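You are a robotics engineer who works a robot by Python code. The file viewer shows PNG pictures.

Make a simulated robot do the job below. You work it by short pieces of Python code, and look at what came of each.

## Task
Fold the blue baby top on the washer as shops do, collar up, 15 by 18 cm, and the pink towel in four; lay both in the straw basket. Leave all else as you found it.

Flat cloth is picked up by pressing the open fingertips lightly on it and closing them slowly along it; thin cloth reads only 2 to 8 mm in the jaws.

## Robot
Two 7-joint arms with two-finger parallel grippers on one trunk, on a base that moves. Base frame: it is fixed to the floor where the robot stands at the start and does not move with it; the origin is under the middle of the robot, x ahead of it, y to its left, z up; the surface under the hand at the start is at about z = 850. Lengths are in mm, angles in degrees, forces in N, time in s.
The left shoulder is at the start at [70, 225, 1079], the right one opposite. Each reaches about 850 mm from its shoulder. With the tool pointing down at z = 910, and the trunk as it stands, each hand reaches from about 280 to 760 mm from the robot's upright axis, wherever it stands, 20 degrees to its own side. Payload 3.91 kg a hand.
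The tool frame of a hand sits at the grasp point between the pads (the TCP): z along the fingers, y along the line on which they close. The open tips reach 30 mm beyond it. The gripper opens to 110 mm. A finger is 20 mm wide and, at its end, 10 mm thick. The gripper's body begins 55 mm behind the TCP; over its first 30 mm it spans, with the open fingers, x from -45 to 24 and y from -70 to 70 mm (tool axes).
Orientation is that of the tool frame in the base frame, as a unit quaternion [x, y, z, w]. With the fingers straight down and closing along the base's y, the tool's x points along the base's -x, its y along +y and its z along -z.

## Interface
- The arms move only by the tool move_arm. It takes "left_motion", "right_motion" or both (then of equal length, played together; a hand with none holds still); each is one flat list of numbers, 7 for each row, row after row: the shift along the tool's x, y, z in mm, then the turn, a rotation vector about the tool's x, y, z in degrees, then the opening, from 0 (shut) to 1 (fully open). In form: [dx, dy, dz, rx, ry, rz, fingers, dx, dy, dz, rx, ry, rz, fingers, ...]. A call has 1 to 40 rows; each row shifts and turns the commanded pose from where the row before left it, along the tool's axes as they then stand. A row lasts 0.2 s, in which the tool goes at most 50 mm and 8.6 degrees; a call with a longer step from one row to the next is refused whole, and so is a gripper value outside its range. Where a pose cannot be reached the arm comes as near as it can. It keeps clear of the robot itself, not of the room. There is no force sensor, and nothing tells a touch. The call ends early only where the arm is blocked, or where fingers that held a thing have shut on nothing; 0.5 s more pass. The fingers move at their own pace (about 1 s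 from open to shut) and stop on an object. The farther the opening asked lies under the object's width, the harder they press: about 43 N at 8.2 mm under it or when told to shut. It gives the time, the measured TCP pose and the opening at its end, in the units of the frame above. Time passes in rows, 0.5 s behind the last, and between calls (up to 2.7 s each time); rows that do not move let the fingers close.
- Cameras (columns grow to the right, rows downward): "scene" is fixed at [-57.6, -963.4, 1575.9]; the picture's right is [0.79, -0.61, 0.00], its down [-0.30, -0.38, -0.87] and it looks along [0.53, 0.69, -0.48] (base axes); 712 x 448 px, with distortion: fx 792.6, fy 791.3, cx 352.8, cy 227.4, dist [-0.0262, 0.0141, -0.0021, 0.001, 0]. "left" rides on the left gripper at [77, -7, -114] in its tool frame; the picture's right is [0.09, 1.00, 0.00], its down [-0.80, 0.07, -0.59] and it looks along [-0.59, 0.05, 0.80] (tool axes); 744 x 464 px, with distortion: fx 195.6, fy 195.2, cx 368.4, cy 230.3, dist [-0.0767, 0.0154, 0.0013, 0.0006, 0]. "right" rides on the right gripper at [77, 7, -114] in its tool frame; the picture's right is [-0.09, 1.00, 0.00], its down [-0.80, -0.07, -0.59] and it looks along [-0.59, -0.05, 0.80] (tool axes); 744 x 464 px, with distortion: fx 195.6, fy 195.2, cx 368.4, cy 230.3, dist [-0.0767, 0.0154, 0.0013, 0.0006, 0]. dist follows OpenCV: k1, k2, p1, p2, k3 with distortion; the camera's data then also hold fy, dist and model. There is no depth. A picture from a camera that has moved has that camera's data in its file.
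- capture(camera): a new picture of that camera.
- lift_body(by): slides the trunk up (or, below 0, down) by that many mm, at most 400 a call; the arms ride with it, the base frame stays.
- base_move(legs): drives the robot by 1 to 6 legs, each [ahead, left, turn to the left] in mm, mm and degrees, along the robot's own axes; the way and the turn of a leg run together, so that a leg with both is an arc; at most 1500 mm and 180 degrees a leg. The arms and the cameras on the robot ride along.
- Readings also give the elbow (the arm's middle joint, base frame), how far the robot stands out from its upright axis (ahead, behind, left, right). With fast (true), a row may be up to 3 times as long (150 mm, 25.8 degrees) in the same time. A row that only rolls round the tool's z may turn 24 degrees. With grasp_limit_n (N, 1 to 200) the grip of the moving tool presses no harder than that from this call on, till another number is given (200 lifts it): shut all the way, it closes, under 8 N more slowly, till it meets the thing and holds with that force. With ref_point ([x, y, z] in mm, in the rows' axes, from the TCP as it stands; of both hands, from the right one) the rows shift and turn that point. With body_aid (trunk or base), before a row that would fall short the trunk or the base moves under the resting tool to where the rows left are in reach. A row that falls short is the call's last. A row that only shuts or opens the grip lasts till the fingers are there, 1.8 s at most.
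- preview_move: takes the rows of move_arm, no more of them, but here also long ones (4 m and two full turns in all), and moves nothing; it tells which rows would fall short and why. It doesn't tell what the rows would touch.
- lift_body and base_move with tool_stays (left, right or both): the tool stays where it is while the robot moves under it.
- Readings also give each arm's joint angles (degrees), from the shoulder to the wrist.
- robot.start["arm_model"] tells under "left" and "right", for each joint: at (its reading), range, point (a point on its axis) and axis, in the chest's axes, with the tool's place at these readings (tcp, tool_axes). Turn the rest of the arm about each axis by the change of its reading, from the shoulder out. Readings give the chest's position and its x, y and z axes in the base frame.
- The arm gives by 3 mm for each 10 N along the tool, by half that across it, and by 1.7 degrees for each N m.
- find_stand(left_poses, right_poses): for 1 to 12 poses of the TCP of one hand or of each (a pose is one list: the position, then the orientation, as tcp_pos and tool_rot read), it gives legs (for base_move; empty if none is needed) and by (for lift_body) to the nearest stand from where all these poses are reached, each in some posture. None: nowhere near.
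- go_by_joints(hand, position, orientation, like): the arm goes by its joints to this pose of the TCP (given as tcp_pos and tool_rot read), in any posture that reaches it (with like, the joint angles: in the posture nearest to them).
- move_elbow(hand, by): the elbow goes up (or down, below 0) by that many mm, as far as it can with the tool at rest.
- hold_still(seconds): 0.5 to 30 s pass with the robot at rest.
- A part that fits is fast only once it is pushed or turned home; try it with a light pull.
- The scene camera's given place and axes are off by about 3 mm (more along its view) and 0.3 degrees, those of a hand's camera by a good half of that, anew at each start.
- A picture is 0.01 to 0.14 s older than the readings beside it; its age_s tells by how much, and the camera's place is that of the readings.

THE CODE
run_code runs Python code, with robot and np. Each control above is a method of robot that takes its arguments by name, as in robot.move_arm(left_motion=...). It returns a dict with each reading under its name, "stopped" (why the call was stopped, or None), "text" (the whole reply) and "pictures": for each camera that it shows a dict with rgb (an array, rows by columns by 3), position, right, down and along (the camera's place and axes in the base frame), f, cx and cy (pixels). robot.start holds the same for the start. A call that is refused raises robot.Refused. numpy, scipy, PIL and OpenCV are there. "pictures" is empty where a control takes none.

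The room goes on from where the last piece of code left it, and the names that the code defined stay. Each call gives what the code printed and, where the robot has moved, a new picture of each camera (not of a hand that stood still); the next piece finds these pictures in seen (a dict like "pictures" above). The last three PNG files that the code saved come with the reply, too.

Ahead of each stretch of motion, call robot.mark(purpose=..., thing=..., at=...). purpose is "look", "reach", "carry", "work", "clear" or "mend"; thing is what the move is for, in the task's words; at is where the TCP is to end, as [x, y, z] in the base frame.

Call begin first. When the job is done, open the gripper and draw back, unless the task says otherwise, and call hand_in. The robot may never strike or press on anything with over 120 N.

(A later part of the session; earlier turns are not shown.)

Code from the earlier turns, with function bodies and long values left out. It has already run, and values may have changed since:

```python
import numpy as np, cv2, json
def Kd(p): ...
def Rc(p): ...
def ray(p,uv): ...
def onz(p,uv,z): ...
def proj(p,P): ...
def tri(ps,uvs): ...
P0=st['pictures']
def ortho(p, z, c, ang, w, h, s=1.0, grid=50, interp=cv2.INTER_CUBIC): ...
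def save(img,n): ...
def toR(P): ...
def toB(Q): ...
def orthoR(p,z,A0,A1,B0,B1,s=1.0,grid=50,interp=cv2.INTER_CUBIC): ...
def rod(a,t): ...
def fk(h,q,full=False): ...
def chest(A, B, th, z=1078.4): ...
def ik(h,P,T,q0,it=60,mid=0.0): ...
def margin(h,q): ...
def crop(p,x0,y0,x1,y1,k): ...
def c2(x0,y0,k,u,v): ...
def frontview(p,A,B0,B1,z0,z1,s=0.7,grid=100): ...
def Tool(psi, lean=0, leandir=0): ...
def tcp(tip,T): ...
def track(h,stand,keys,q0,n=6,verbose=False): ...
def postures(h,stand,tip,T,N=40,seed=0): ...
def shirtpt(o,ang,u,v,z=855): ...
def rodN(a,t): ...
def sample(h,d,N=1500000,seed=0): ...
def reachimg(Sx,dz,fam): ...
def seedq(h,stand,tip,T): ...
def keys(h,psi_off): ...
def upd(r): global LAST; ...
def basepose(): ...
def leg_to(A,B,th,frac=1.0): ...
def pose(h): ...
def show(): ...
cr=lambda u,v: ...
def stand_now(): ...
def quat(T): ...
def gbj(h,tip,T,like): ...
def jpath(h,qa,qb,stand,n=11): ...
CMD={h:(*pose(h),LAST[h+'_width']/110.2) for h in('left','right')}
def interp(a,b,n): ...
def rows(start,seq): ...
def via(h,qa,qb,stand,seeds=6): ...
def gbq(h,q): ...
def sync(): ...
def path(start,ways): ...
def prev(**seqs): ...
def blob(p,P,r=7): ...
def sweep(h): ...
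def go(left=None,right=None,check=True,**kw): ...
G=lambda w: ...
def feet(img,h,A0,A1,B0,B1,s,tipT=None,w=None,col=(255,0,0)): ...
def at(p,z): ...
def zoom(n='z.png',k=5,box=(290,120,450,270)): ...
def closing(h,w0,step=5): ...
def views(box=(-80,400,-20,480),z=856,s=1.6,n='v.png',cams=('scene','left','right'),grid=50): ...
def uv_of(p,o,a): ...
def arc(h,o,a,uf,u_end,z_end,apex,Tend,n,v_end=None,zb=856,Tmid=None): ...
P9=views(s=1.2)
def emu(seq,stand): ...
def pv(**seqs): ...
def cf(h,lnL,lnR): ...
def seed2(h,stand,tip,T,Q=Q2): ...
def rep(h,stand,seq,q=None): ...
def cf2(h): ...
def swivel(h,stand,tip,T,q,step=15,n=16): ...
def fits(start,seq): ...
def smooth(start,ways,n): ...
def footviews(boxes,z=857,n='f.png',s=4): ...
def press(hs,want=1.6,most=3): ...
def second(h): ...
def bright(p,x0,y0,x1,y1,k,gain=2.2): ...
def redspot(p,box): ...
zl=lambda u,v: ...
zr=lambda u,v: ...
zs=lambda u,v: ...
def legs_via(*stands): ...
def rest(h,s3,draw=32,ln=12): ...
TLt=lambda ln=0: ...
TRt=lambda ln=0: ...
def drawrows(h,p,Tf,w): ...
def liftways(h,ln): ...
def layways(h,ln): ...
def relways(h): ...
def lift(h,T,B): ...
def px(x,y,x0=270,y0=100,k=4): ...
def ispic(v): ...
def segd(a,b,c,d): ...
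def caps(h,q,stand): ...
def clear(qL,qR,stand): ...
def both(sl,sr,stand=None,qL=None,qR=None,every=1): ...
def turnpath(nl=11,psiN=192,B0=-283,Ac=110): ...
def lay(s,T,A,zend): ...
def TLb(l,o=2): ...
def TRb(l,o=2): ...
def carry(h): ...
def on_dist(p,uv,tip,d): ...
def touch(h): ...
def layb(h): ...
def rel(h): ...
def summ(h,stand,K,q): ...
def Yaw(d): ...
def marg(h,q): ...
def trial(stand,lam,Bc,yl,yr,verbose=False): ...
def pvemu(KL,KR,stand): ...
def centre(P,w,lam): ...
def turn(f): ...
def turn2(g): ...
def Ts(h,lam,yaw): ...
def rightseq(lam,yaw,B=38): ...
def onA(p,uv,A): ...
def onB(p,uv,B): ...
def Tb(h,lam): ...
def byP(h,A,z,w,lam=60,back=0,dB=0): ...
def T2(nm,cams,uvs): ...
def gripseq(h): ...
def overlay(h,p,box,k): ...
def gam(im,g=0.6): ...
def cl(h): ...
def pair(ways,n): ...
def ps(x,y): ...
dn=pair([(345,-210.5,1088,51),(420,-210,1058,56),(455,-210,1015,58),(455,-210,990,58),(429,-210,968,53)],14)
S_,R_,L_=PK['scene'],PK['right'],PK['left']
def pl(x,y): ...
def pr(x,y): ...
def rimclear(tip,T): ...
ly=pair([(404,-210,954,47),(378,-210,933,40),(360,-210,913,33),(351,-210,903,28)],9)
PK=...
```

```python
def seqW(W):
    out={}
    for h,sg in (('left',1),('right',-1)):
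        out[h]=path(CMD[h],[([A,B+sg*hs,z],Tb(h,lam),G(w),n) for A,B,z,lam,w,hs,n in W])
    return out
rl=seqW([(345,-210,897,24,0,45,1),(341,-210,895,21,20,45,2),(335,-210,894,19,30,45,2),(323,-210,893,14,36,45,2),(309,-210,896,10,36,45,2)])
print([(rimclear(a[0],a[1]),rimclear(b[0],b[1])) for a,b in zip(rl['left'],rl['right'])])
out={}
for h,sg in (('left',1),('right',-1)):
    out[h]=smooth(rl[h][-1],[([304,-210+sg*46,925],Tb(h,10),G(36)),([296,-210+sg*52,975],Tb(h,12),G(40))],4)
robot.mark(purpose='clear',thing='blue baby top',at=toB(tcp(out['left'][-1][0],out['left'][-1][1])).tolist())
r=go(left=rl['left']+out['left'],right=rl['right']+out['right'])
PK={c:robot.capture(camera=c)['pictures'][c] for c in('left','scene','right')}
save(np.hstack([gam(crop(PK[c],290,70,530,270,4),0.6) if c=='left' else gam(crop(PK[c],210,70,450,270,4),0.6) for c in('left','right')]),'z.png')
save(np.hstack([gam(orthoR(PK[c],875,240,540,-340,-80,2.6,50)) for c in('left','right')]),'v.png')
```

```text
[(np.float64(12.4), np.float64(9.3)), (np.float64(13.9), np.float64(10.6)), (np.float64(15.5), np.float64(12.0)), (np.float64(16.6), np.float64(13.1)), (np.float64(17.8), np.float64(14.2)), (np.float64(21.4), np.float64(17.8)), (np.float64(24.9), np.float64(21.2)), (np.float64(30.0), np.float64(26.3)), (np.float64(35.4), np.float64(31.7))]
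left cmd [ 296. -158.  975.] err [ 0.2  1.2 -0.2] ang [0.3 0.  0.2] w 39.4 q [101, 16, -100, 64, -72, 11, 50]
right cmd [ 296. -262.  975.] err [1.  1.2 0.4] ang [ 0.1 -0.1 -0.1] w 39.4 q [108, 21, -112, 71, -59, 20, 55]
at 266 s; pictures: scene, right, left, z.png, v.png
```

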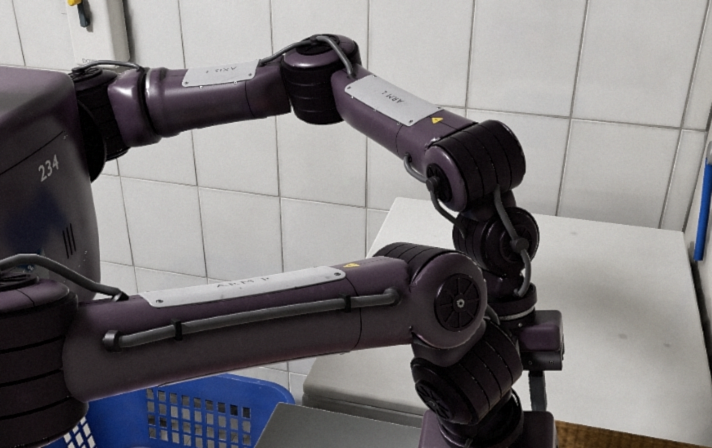

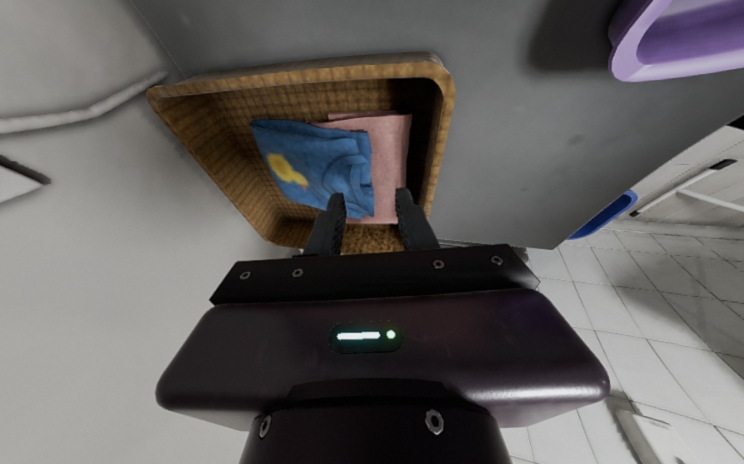

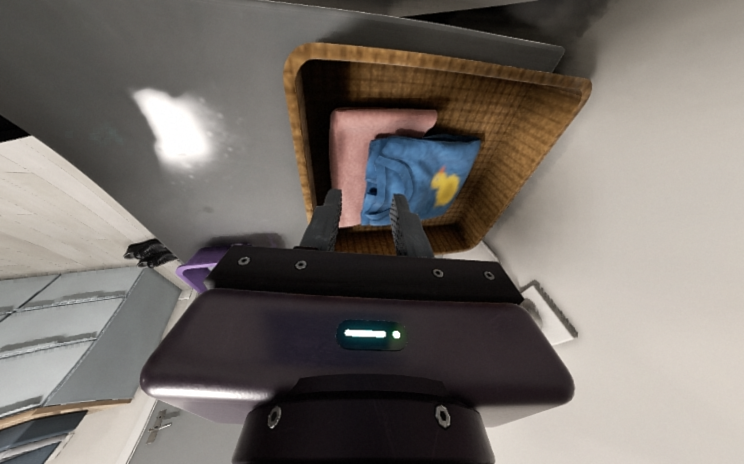

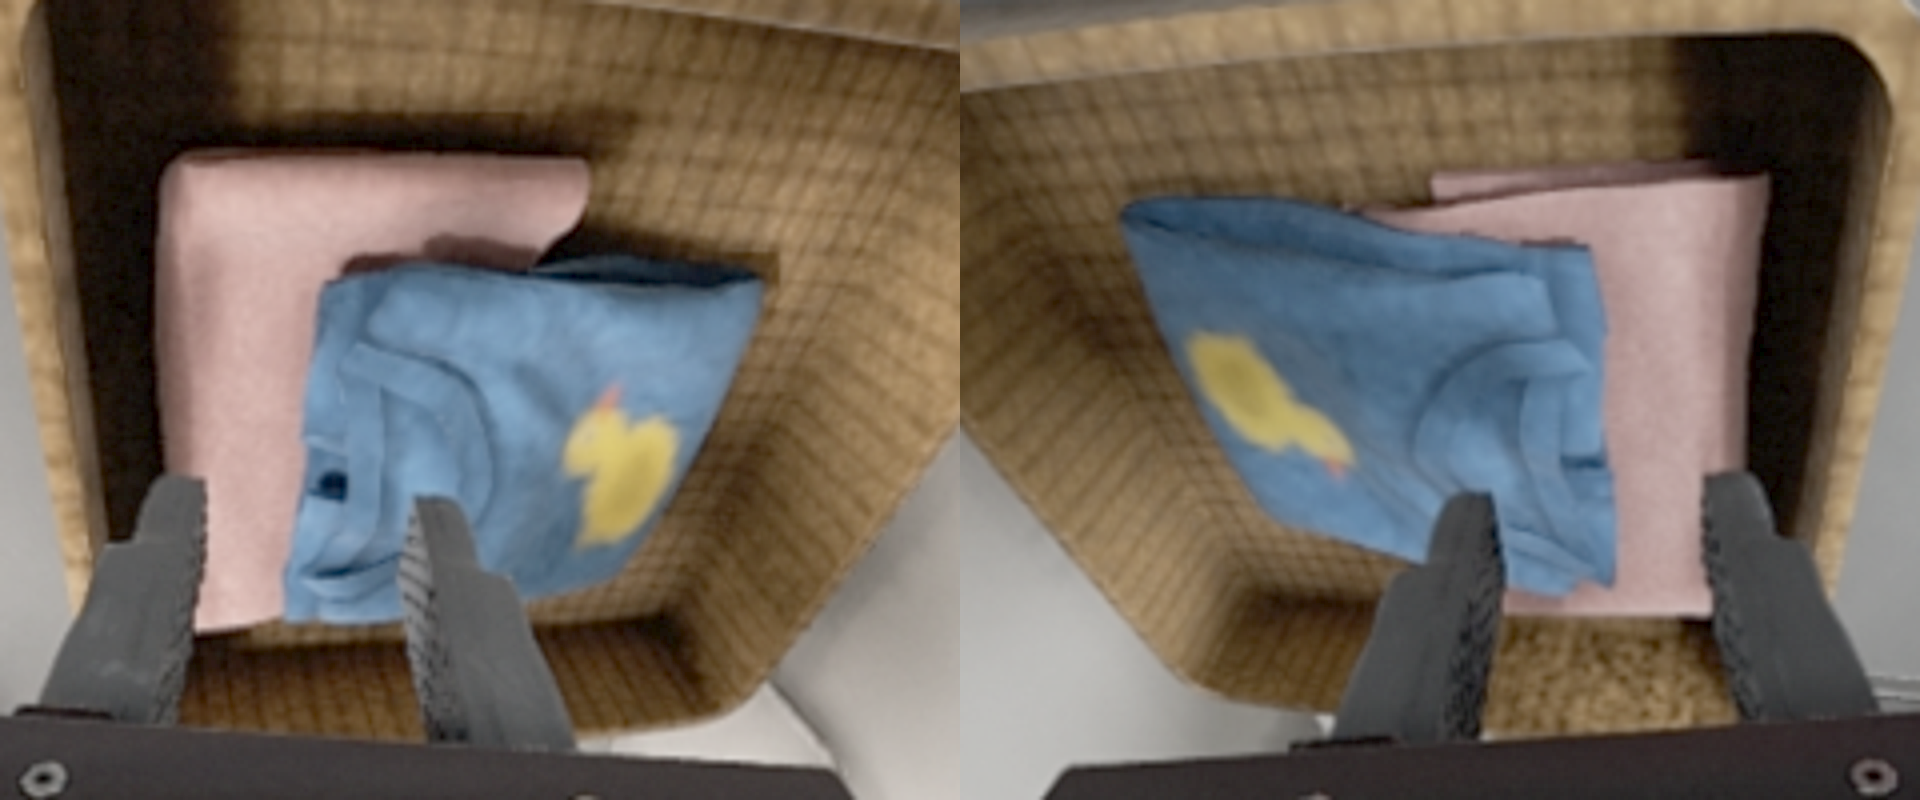

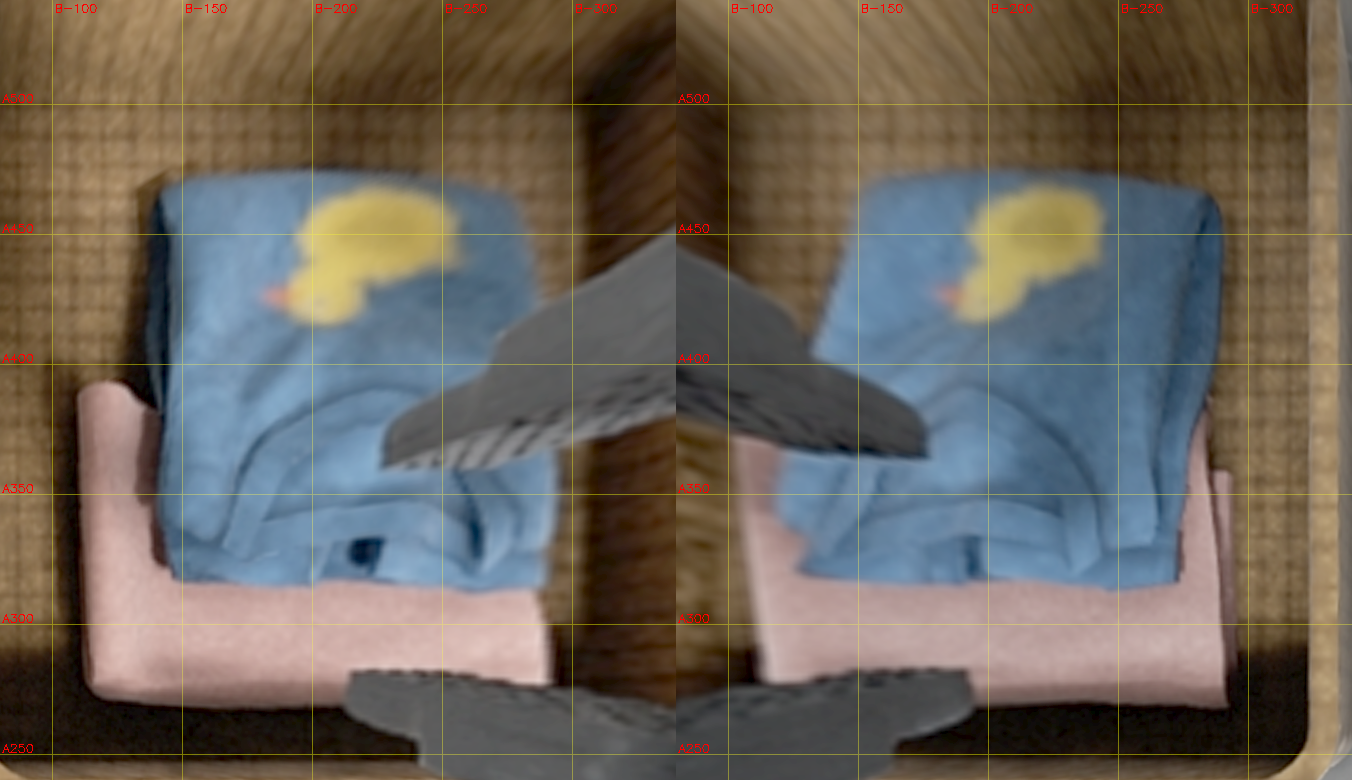

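```python
S_,R_,L_=PK['scene'],PK['right'],PK['left']
def pl(x,y): return (290+x/4-0.5,70+y/4-0.5)
def pr(x,y): return (210+(x-960)/4-0.5,70+y/4-0.5)
T2('hem left',[L_,R_],[pl(322,285),pr(1614,587)])
T2('hem right',[L_,R_],[pl(285,620),pr(1590,250)])
T2('fold left',[L_,R_],[pl(765,280),pr(1278,520)])
T2('fold right',[L_,R_],[pl(622,578),pr(1119,213)])
T2('beak',[L_,R_],[pl(617,385),pr(1340,478)])
T2('collar R pt',[L_,R_],[pl(303,583),pr(1592,373)])
T2('collar front',[L_,R_],[pl(492,460),pr(1415,450)])
T2('flap gap',[L_,R_],[pl(330,484),pr(1585,462)])
T2('towel fold R',[L_,R_],[pl(192,633),pr(1768,177)])
T2('towel fold L',[L_,R_],[pl(163,175),pr(1712,612)])
# plane sweep for heights
box=(250,520,-330,-90); s=2.0
zs=np.arange(855,912,1.0)
def nz(im):
    g=im.astype('f4'); g=np.log(g+8); return g-cv2.GaussianBlur(g,(0,0),10)
cost=np.array([cv2.GaussianBlur(((nz(orthoR(L_,z,*box,s,0))-nz(orthoR(R_,z,*box,s,0)))**2).sum(2),(0,0),9) for z in zs])
Z=zs[cost.argmin(0)]
for A in range(480,270,-20): print(A,[int(Z[int((box[1]-A)*s),int((box[3]-B)*s)]) for B in range(-130,-300,-20)])
print(toR(L_['position']),toR(R_['position']))
```

```text
hem left [ 314.8 -142.2  887.4] [1.1, 1.1]
hem right [ 312.7 -277.1  885.7] [0.8, 0.8]
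fold left [ 474.6 -144.6  866.6] [0.3, 0.3]
fold right [ 472.7 -283.2  868.3] [1.3, 1.3]
beak [ 426.3 -180.4  875.6] [0.1, 0.1]
collar R pt [ 314.2 -246.2  897.1] [0.6, 0.6]
collar front [ 382.8 -204.7  884.9] [1.1, 1.1]
flap gap [ 321.4 -207.6  890.6] [0.7, 0.7]
towel fold R [ 271.9 -291.4  875.1] [3.6, 3.6]
towel fold L [ 274.7 -118.1  876. ] [2.8, 2.8]
480 [876, 890, 859, 883, 883, 883, 883, 884, 868]
460 [858, 902, 870, 877, 876, 877, 860, 873, 906]
440 [861, 901, 882, 876, 876, 880, 883, 882, 874]
420 [855, 902, 878, 877, 880, 880, 856, 887, 864]
400 [878, 907, 871, 885, 886, 889, 870, 901, 911]
380 [868, 911, 855, 879, 897, 855, 905, 906, 911]
360 [857, 911, 857, 870, 859, 911, 869, 870, 856]
340 [867, 894, 894, 892, 855, 894, 868, 883, 863]
320 [860, 885, 885, 888, 855, 892, 867, 888, 861]
300 [879, 872, 872, 872, 872, 872, 873, 874, 911]
280 [911, 893, 910, 855, 861, 855, 855, 911, 911]
[ 262.65171904  -53.89800076 1098.9       ] [ 265.02292294 -375.17929089 1088.2       ]
at 266 s; pictures: none, as the robot has not moved
```

```python
box=(-40,520,-40,600)
save(np.hstack([orthoR(P0['scene'],853,*box,1.4,50),orthoR(P9['scene'],856,*box,1.4,50)]),'a.png')
save(np.hstack([gam(crop(L_,355,115,495,235,7),0.7),gam(crop(R_,240,105,380,225,7),0.7)]),'b.png')
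```

```text
at 266 s; pictures: a.png, b.png
```

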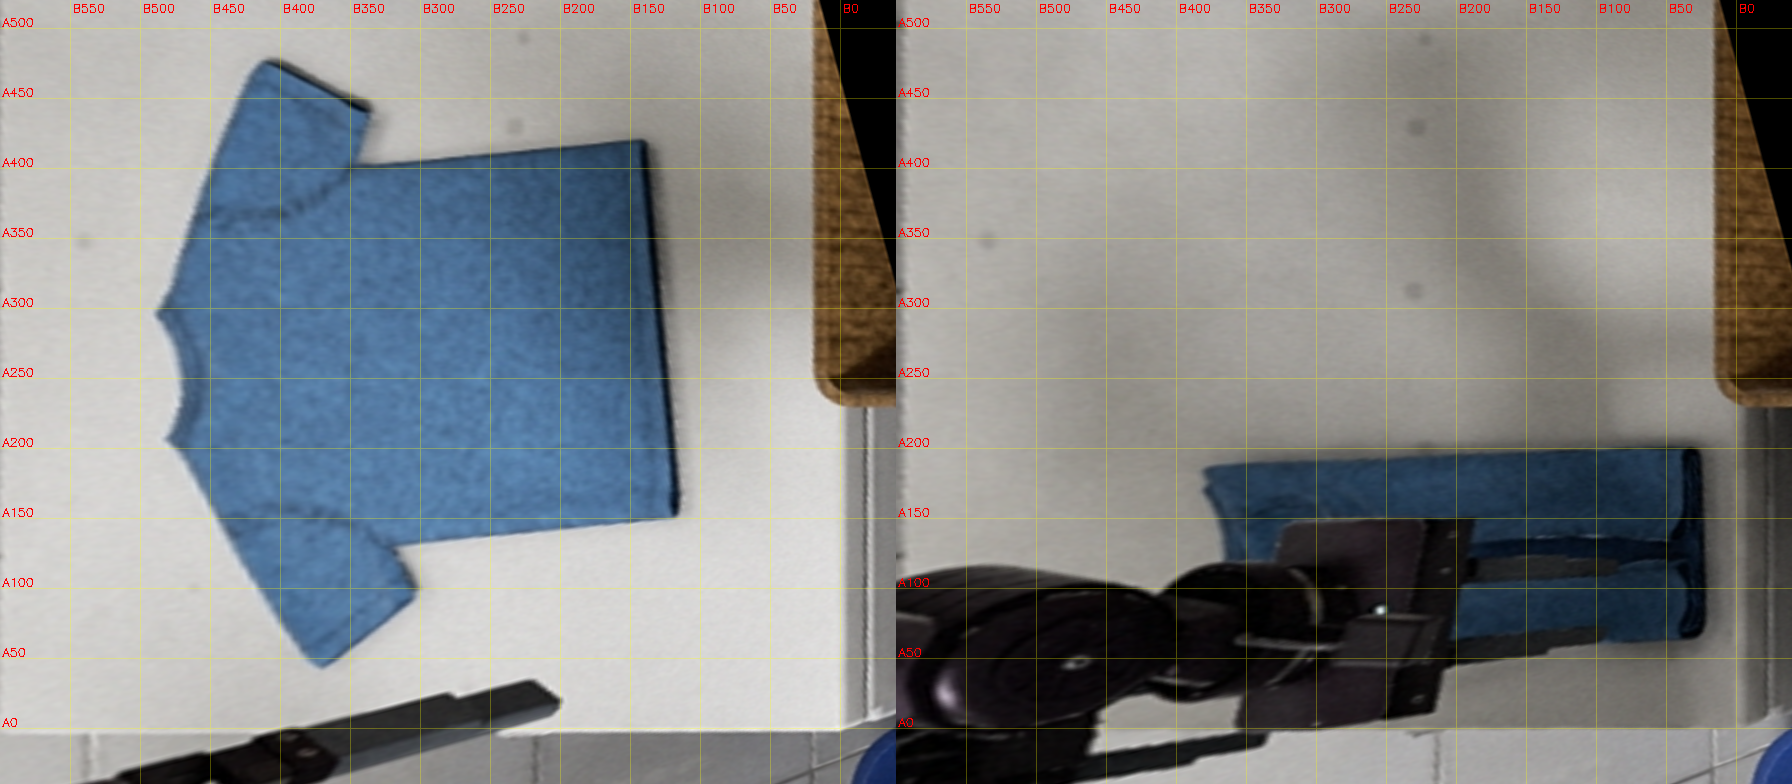

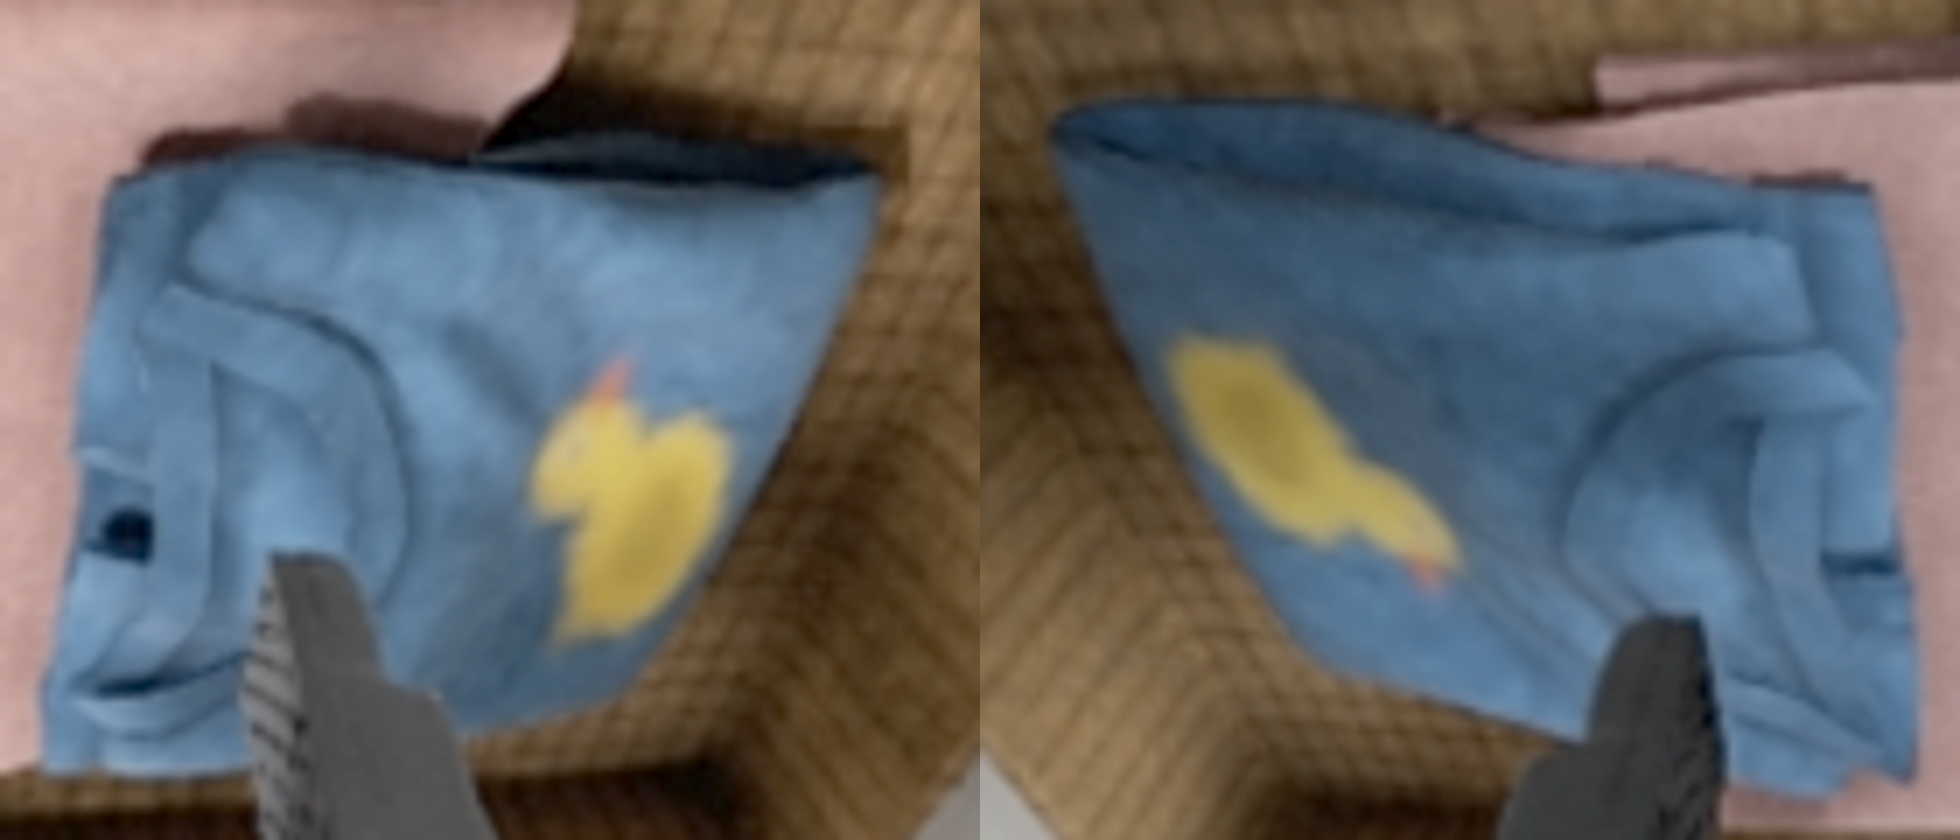

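```python
save(np.hstack([gam(orthoR(L_,895,290,400,-215,-120,7,10),0.75),gam(orthoR(R_,895,290,400,-295,-200,7,10),0.75)]),'a.png')
def pl(x,y): return (355+x/7-0.5,115+y/7-0.5)
def pr(x,y): return (240+(x-980)/7-0.5,105+y/7-0.5)
T2('R collar pt',[L_,R_],[pl(78,702),pr(1872,400)])
T2('L collar pt',[L_,R_],[pl(140,320),pr(1885,750)])
T2('L collar outer',[L_,R_],[pl(177,283),pr(1855,768)])
T2('R shoulder corner',[L_,R_],[pl(105,765),pr(1785,243)])
T2('L shoulder corner',[L_,R_],[pl(222,180),pr(1820,812)])
T2('band junction L',[L_,R_],[pl(213,358),pr(1790,715)])
T2('band junction R',[L_,R_],[pl(180,672),pr(1760,418)])
```

```text
R collar pt [ 315.1 -246.7  895.6] [0.6, 0.6]
L collar pt [ 319.4 -161.3  895.7] [0.2, 0.2]
L collar outer [ 325.7 -154.9  895.7] [1.0, 1.0]
R shoulder corner [ 325.8 -271.6  890.9] [1.1, 1.1]
L shoulder corner [ 333.3 -138.6  895. ] [3.4, 3.4]
band junction L [ 336.4 -169.7  894.6] [3.1, 3.1]
band junction R [ 336.1 -241.3  894.1] [1.1, 1.1]
at 266 s; pictures: a.png
```

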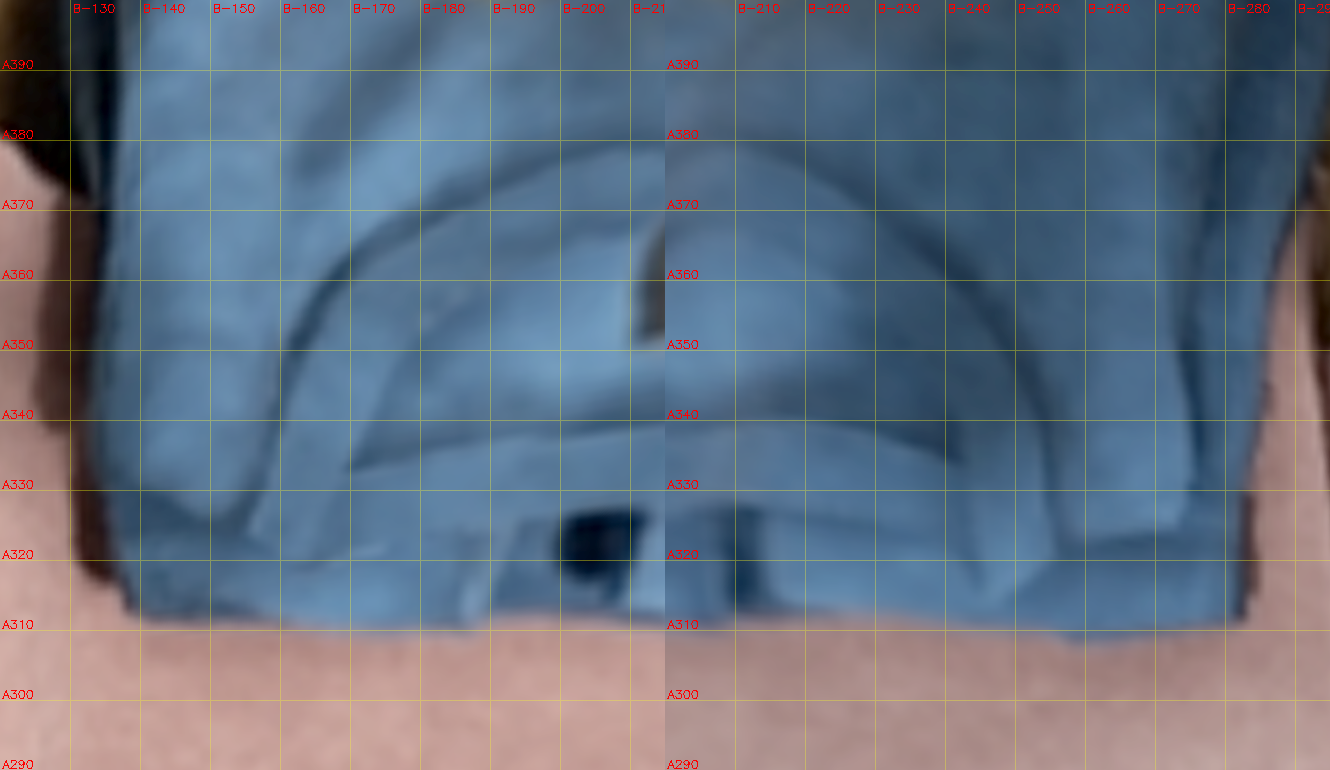

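```python
TLp,TRp=TLb(4,2),TRb(4,2)
pL=np.array([355.,-150.,880.]); pR=np.array([352.,-262.,879.])
sl=smooth(CMD['left'],[([335,-153,940],TLb(8,6),G(32)),(at(pL,903),TLp,G(28))],5); sl+=path(sl[-1],[(pL,TLp,G(28),3)])
sr=smooth(CMD['right'],[([333,-262,940],TRb(8,8),G(32)),(at(pR,903),TRp,G(28))],5); sr+=path(sr[-1],[(pR,TRp,G(28),3)])
print(len(sl),len(sr)); both(sl,sr,every=3); print(pv(left=sl,right=sr))
```

```text
8 8
0 [ 309 -156  966] [ 308 -262  966] [ 102    9 -107   53  -70   18   47] 0.0 [ 103   16 -110   60  -64   21   49] 0.0 (65, 'grip', 'grip')
3 [ 349 -151  917] [ 346 -262  917] [  98  -13 -147   25  -53   54   57] 8.4 [  98  -11 -147   26  -53   53   56] 0.1 (-33, 'j5', 'j5')
6 [ 355 -150  888] [ 352 -262  887] [  95  -13 -147   25  -51   53   59] 22.4 [  95  -11 -147   26  -51   52   58] 15.9 (-33, 'j5', 'j5')
7 [ 355 -150  880] [ 352 -262  879] [  94  -13 -147   25  -50   52   60] 23.0 [  94  -11 -147   26  -50   52   58] 16.5 (-33, 'j5', 'j5')
left hand would fall short: row 4, 5 (row 4: the arm would meet the other arm; short by 21.0 mm and 3.0 degrees; another posture of the arm reaches the last pose; with body_aid the robot looks for a place from which the rows are in reach)
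right hand would fall short: row 4, 5 (row 4: the arm would meet the other arm; short by 12.0 mm and 2.0 degrees; another posture of the arm reaches the last pose; with body_aid the robot looks for a place from which the rows are in reach)
at 266 s; pictures: scene
```

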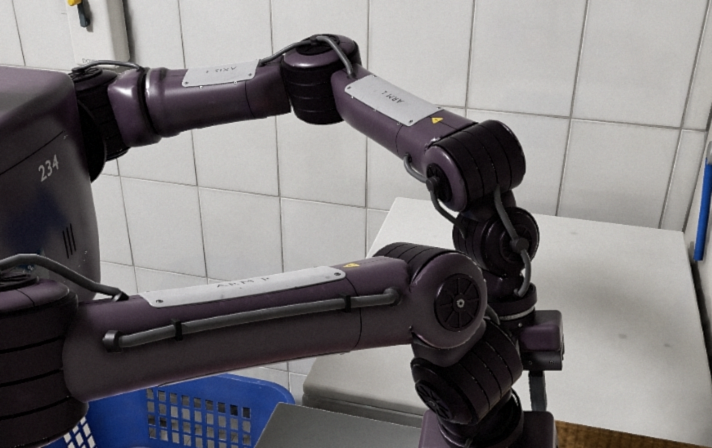

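```python
for lam,o in ((9,5),(11,5),(13,5),(15,5),(11,8)):
    TLp,TRp=TLb(lam,o),TRb(lam,o)
    sl=smooth(CMD['left'],[([335,-153,940],TLb(13,8),G(32)),(at(pL,903),TLp,G(28))],5); sl+=path(sl[-1],[(pL,TLp,G(28),3)])
    sr=smooth(CMD['right'],[([333,-262,940],TRb(13,10),G(32)),(at(pR,903),TRp,G(28))],5); sr+=path(sr[-1],[(pR,TRp,G(28),3)])
    print(lam,o,pv(left=sl,right=sr)[:160]); both(sl[-1:],sr[-1:])
    a,b,t,z=stand_now(); both(sl[-1:],sr[-1:],stand=(a,b,t,z-60))
```

```text
9 5 every row is in reach
0 [ 355 -150  880] [ 352 -262  879] [  93  -12 -145   23  -50   47   56] 0.0 [  92   -9 -135   24  -57   39   48] 0.0 (-24, 'j5', 'j5')
0 [ 355 -150  880] [ 352 -262  879] [ 100  -11 -142   26  -55   49   54] 0.0 [  99   -8 -134   27  -62   42   46] 0.0 (-28, 'j5', 'j5')
11 5 every row is in reach
0 [ 355 -150  880] [ 352 -262  879] [  92  -10 -134   23  -57   37   48] 0.0 [  92   -6 -123   26  -62   28   41] 0.0 (-21, 'j5', 'j5')
0 [ 355 -150  880] [ 352 -262  879] [  99   -9 -132   26  -62   39   46] 0.0 [  99   -4 -123   30  -67   31   42] 0.0 (-19, 'j5', 'j5')
13 5 every row is in reach
0 [ 355 -150  880] [ 352 -262  879] [  90   -8 -119   24  -63   23   39] 0.0 [  91   -2 -115   32  -64   18   40] 0.0 (-23, 'j5', 'j5')
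0 [ 355 -150  880] [ 352 -262  879] [  97   -6 -118   27  -68   25   39] 0.0 [  99    0 -116   36  -67   22   42] 0.0 (-11, 'j5', 'j5')
15 5 every row is in reach
0 [ 355 -150  880] [ 352 -262  879] [  90   -3 -108   29  -65   11   36] 0.0 [  92    2 -111   38  -63   12   41] 0.0 (4, 'j5', 'j5')
0 [ 355 -150  880] [ 352 -262  879] [  97   -2 -110   33  -69   15   39] 0.0 [  99    3 -113   41  -66   17   43] 0.0 (0, 'j5', 'j5')
11 8 every row is in reach
0 [ 355 -150  880] [ 352 -262  879] [  91   -8 -126   24  -59   33   43] 0.0 [  91   -2 -118   29  -62   25   39] 0.0 (2, 'j5', 'j5')
0 [ 355 -150  880] [ 352 -262  879] [  98   -6 -124   27  -64   35   42] 0.0 [  99   -1 -119   33  -66   29   41] 0.0 (4, 'j5', 'j5')
at 266 s; pictures: scene
```

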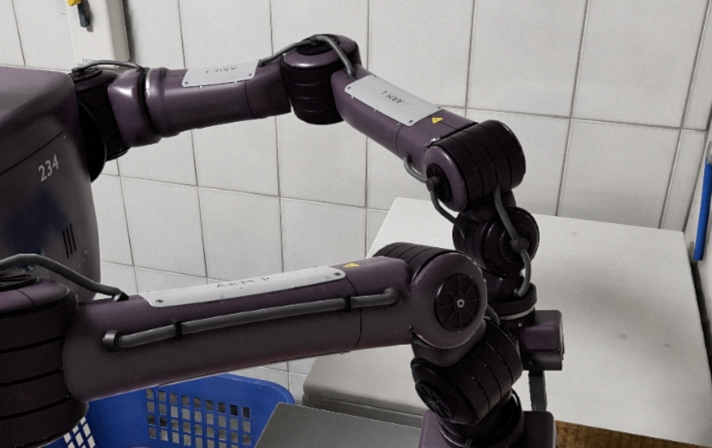

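```python
LP=13; TLp,TRp=TLb(LP,7),TRb(LP,7); eP=np.array([np.cos(np.radians(LP)),0,np.sin(np.radians(LP))])
N0={'left':np.array([325.,-147.,882.]),'right':np.array([321.,-263.,881.])}; TP={'left':TLp,'right':TRp}
def byN(h,w,d=(0,0,0)): return (N0[h]+d+eP*w/2,TP[h],G(w))
sq={}
for h in TP:
    s=smooth(CMD[h],[(byN(h,28,(-6,0,55))[0],TP[h],G(30)),byN(h,28,(0,0,22))],4); sq[h]=s+path(s[-1],[(*byN(h,28),3)])
both(sq['left'],sq['right'],every=3)
robot.mark(purpose='reach',thing='blue baby top',at=toB(tcp(*byN('left',28)[:2])).tolist())
r=go(**sq)
PK={c:robot.capture(camera=c)['pictures'][c] for c in('left','right')}
save(np.hstack([gam(crop(PK[c],310,125,440,255,7),0.6) for c in('left','right')]),'z.png')
```

```text
0 [ 313 -152  965] [ 311 -263  964] [ 101   10 -106   55  -69   15   47] 0.0 [ 103   16 -109   61  -64   18   49] 0.0 (59, 'grip', 'grip')
3 [ 339 -147  907] [ 335 -263  906] [  93    3 -106   40  -67   12   40] 0.0 [  94    7 -106   45  -67   11   41] 0.0 (28, 'j5', 'j5')
6 [ 339 -147  885] [ 335 -263  884] [  90    3 -103   37  -67    8   37] 0.0 [  90    7 -102   43  -67    7   38] 0.0 (41, 'j5', 'j5')
left cmd [ 338.6 -147.   885.1] err [-0.   0.5  0.2] ang [-0.1  0.1 -0.1] w 28.6 q [93, 6, -107, 45, -65, 10, 42]
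right cmd [ 334.6 -263.   884.1] err [1.6 1.3 1. ] ang [ 0.  -0.1  0.2] w 27.5 q [98, 7, -119, 52, -57, 18, 51]
at 269 s; pictures: scene, right, left, z.png
```

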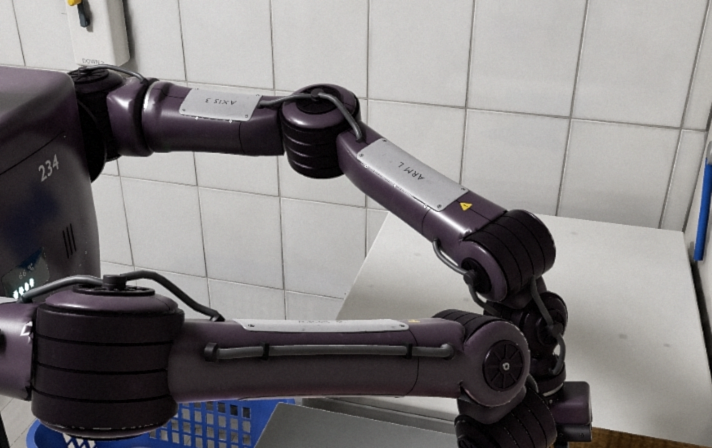

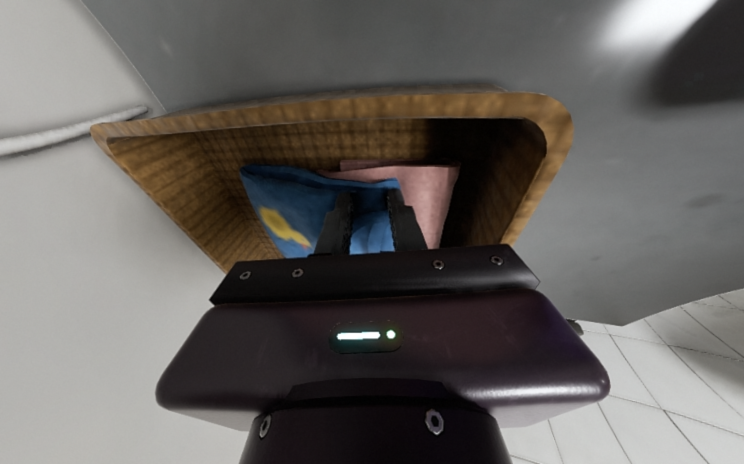

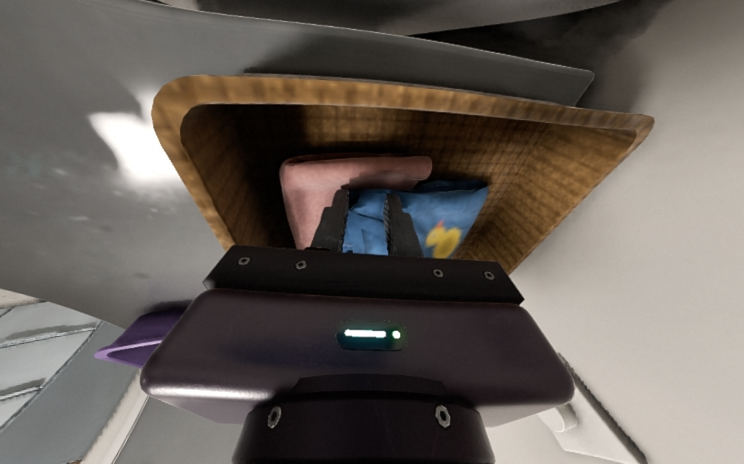

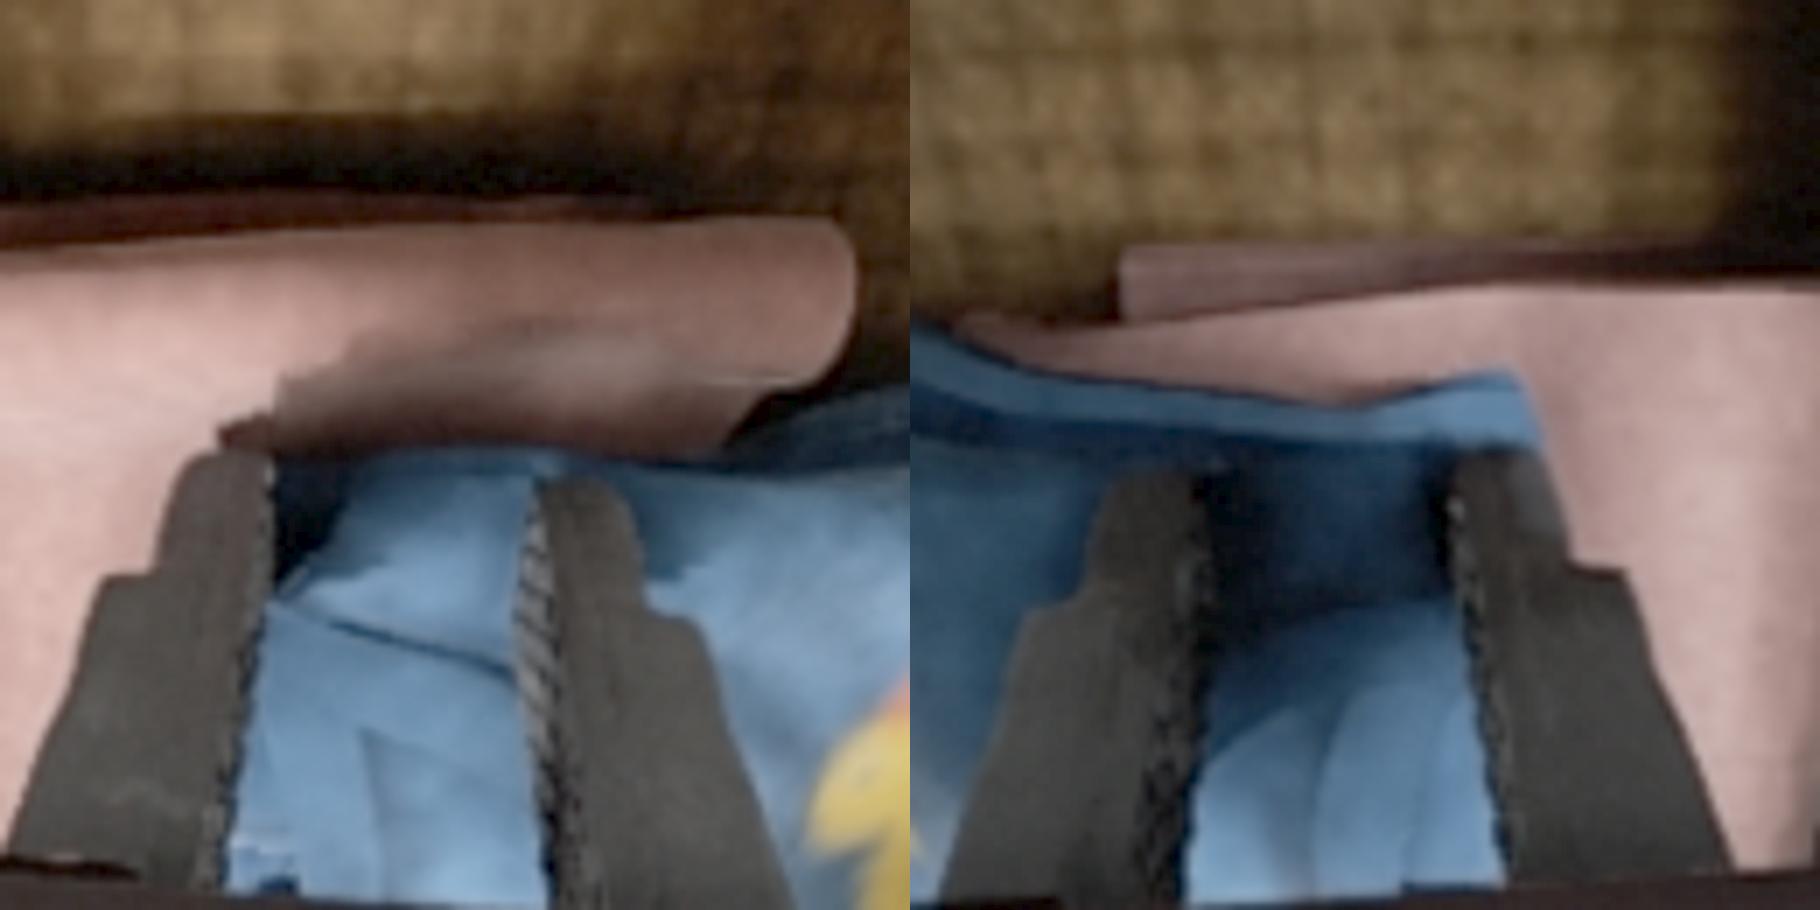

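```python
sq={}
for h in TP:
    ws=[28,24,20,16,12,6,0,0]; wp=[28,28,24,20,16,12,7,5]
    sq[h]=[(byN(h,p,(0,0,-2))[0],TP[h],G(w)) for w,p in zip(ws,wp)]
robot.mark(purpose='work',thing='blue baby top',at=toB(tcp(*byN('left',5,(-12,0,10))[:2])).tolist())
r=go(**sq)
PK={c:robot.capture(camera=c)['pictures'][c] for c in('left','right')}
save(np.hstack([gam(crop(PK['left'],330,145,500,260,5),0.6),gam(crop(PK['right'],235,145,405,260,5),0.6)]),'y.png')
save(np.hstack([gam(crop(PK[c],330,160,420,255,10),0.55) for c in('left','right')]),'z.png')
```

```text
left cmd [ 327.4 -147.   880.6] err [0.6 1.5 0.6] ang [ 0.1 -0.1 -0. ] w 2.7 q [92, 9, -106, 50, -65, 7, 44]
right cmd [ 323.4 -263.   879.6] err [1.4 1.  1.4] ang [ 0.  -0.1 -0.1] w 2.4 q [98, 9, -118, 56, -57, 15, 53]
at 272 s; pictures: scene, right, left, y.png, z.png
```

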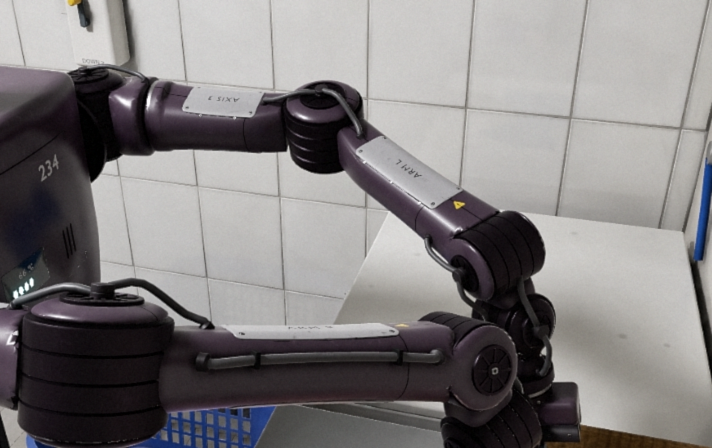

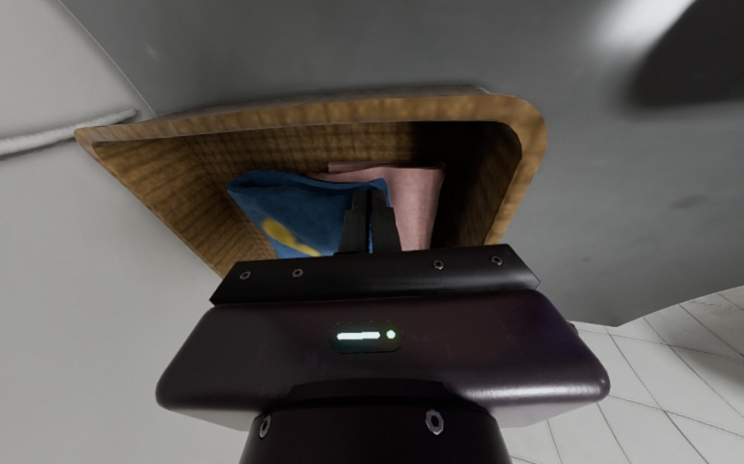

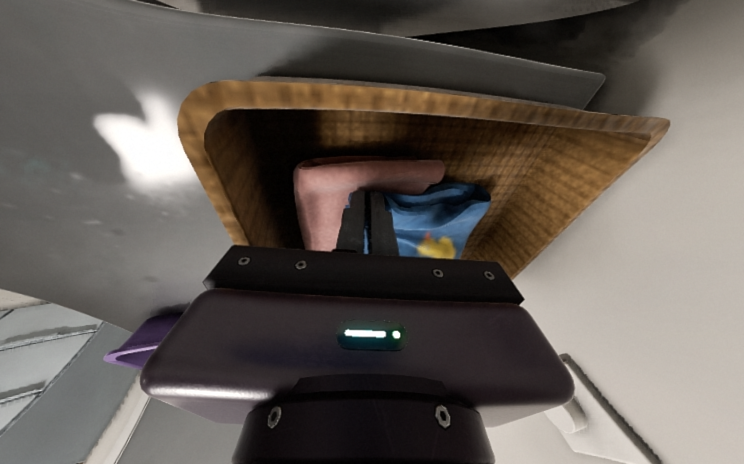

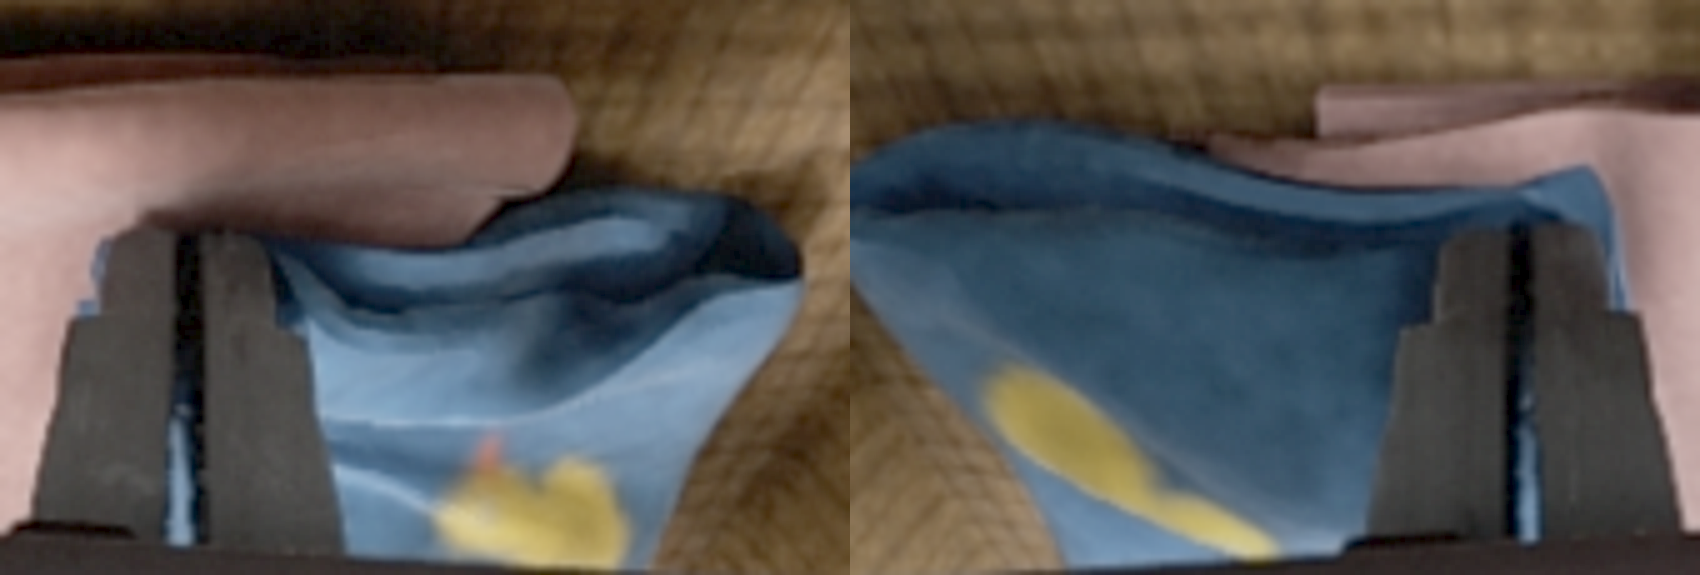

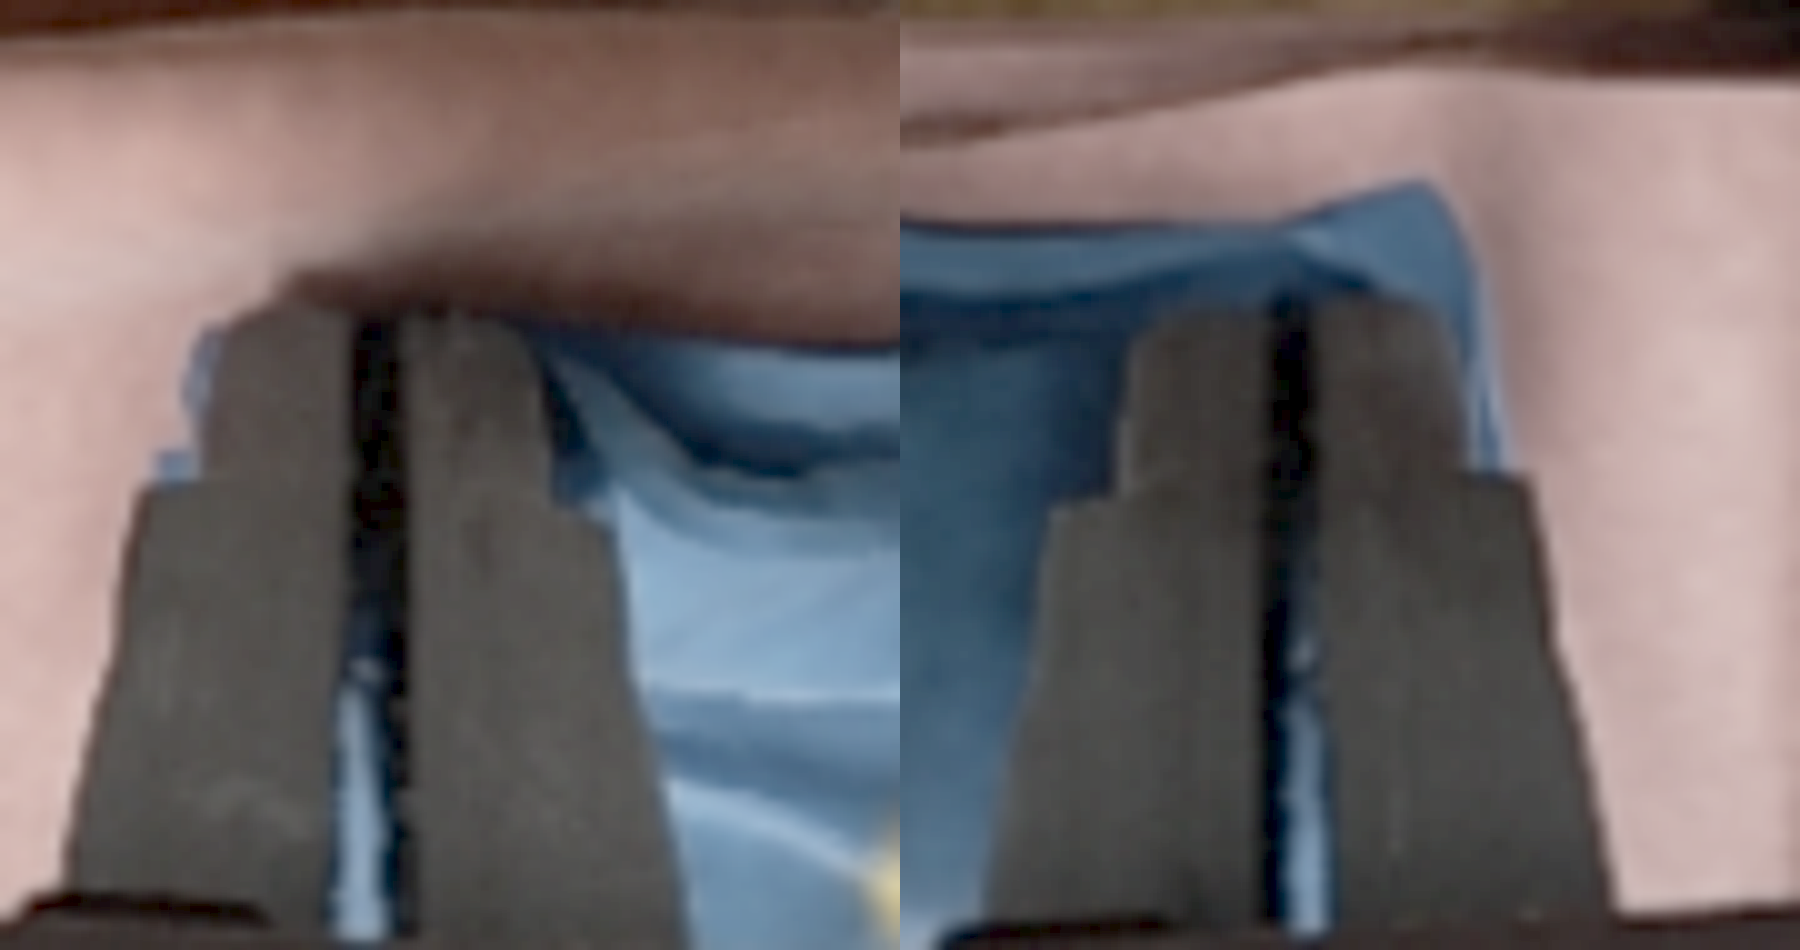

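```python
L_,R_=PK['left'],PK['right']
pl=lambda x,y:(330+x/5-0.5,145+y/5-0.5); pr=lambda x,y:(235+(x-850)/5-0.5,145+y/5-0.5)
print('fold left',[toR(onz(L_,[pl(803,275)],z)[0]).round(0) for z in (868,875)],'beak',[toR(onz(L_,[pl(493,432)],z)[0]).round(0) for z in (876,884)])
sq={h:path(CMD[h],[(byN(h,5,(-2,0,8))[0],TP[h],0,1),(byN(h,5,(-9,0,14))[0],TP[h],0,1),(byN(h,5,(-17,0,13))[0],TP[h],0,2)]) for h in TP}
r=go(**sq)
PK={c:robot.capture(camera=c)['pictures'][c] for c in('left','right')}
save(np.hstack([gam(crop(PK['left'],330,135,510,260,5),0.6),gam(crop(PK['right'],220,135,400,260,5),0.6)]),'y.png')
save(np.hstack([gam(orthoR(PK[c],872,260,510,-320,-100,3,50)) for c in('left','right')]),'v.png')
```

```text
fold left [array([ 473., -161.,  868.]), array([ 464., -155.,  875.])] beak [array([ 401., -193.,  876.]), array([ 395., -185.,  884.])]
left cmd [ 310.4 -147.   895.6] err [-0.4  1.2  0.1] ang [-0.  0. -0.] w 2.7 q [94, 13, -104, 59, -67, 5, 47]
right cmd [ 306.4 -263.   894.6] err [1.1 0.9 0.7] ang [-0.   0.  -0.1] w 2.4 q [101, 12, -118, 64, -58, 14, 56]
at 276 s; pictures: scene, right, left, y.png, v.png
```

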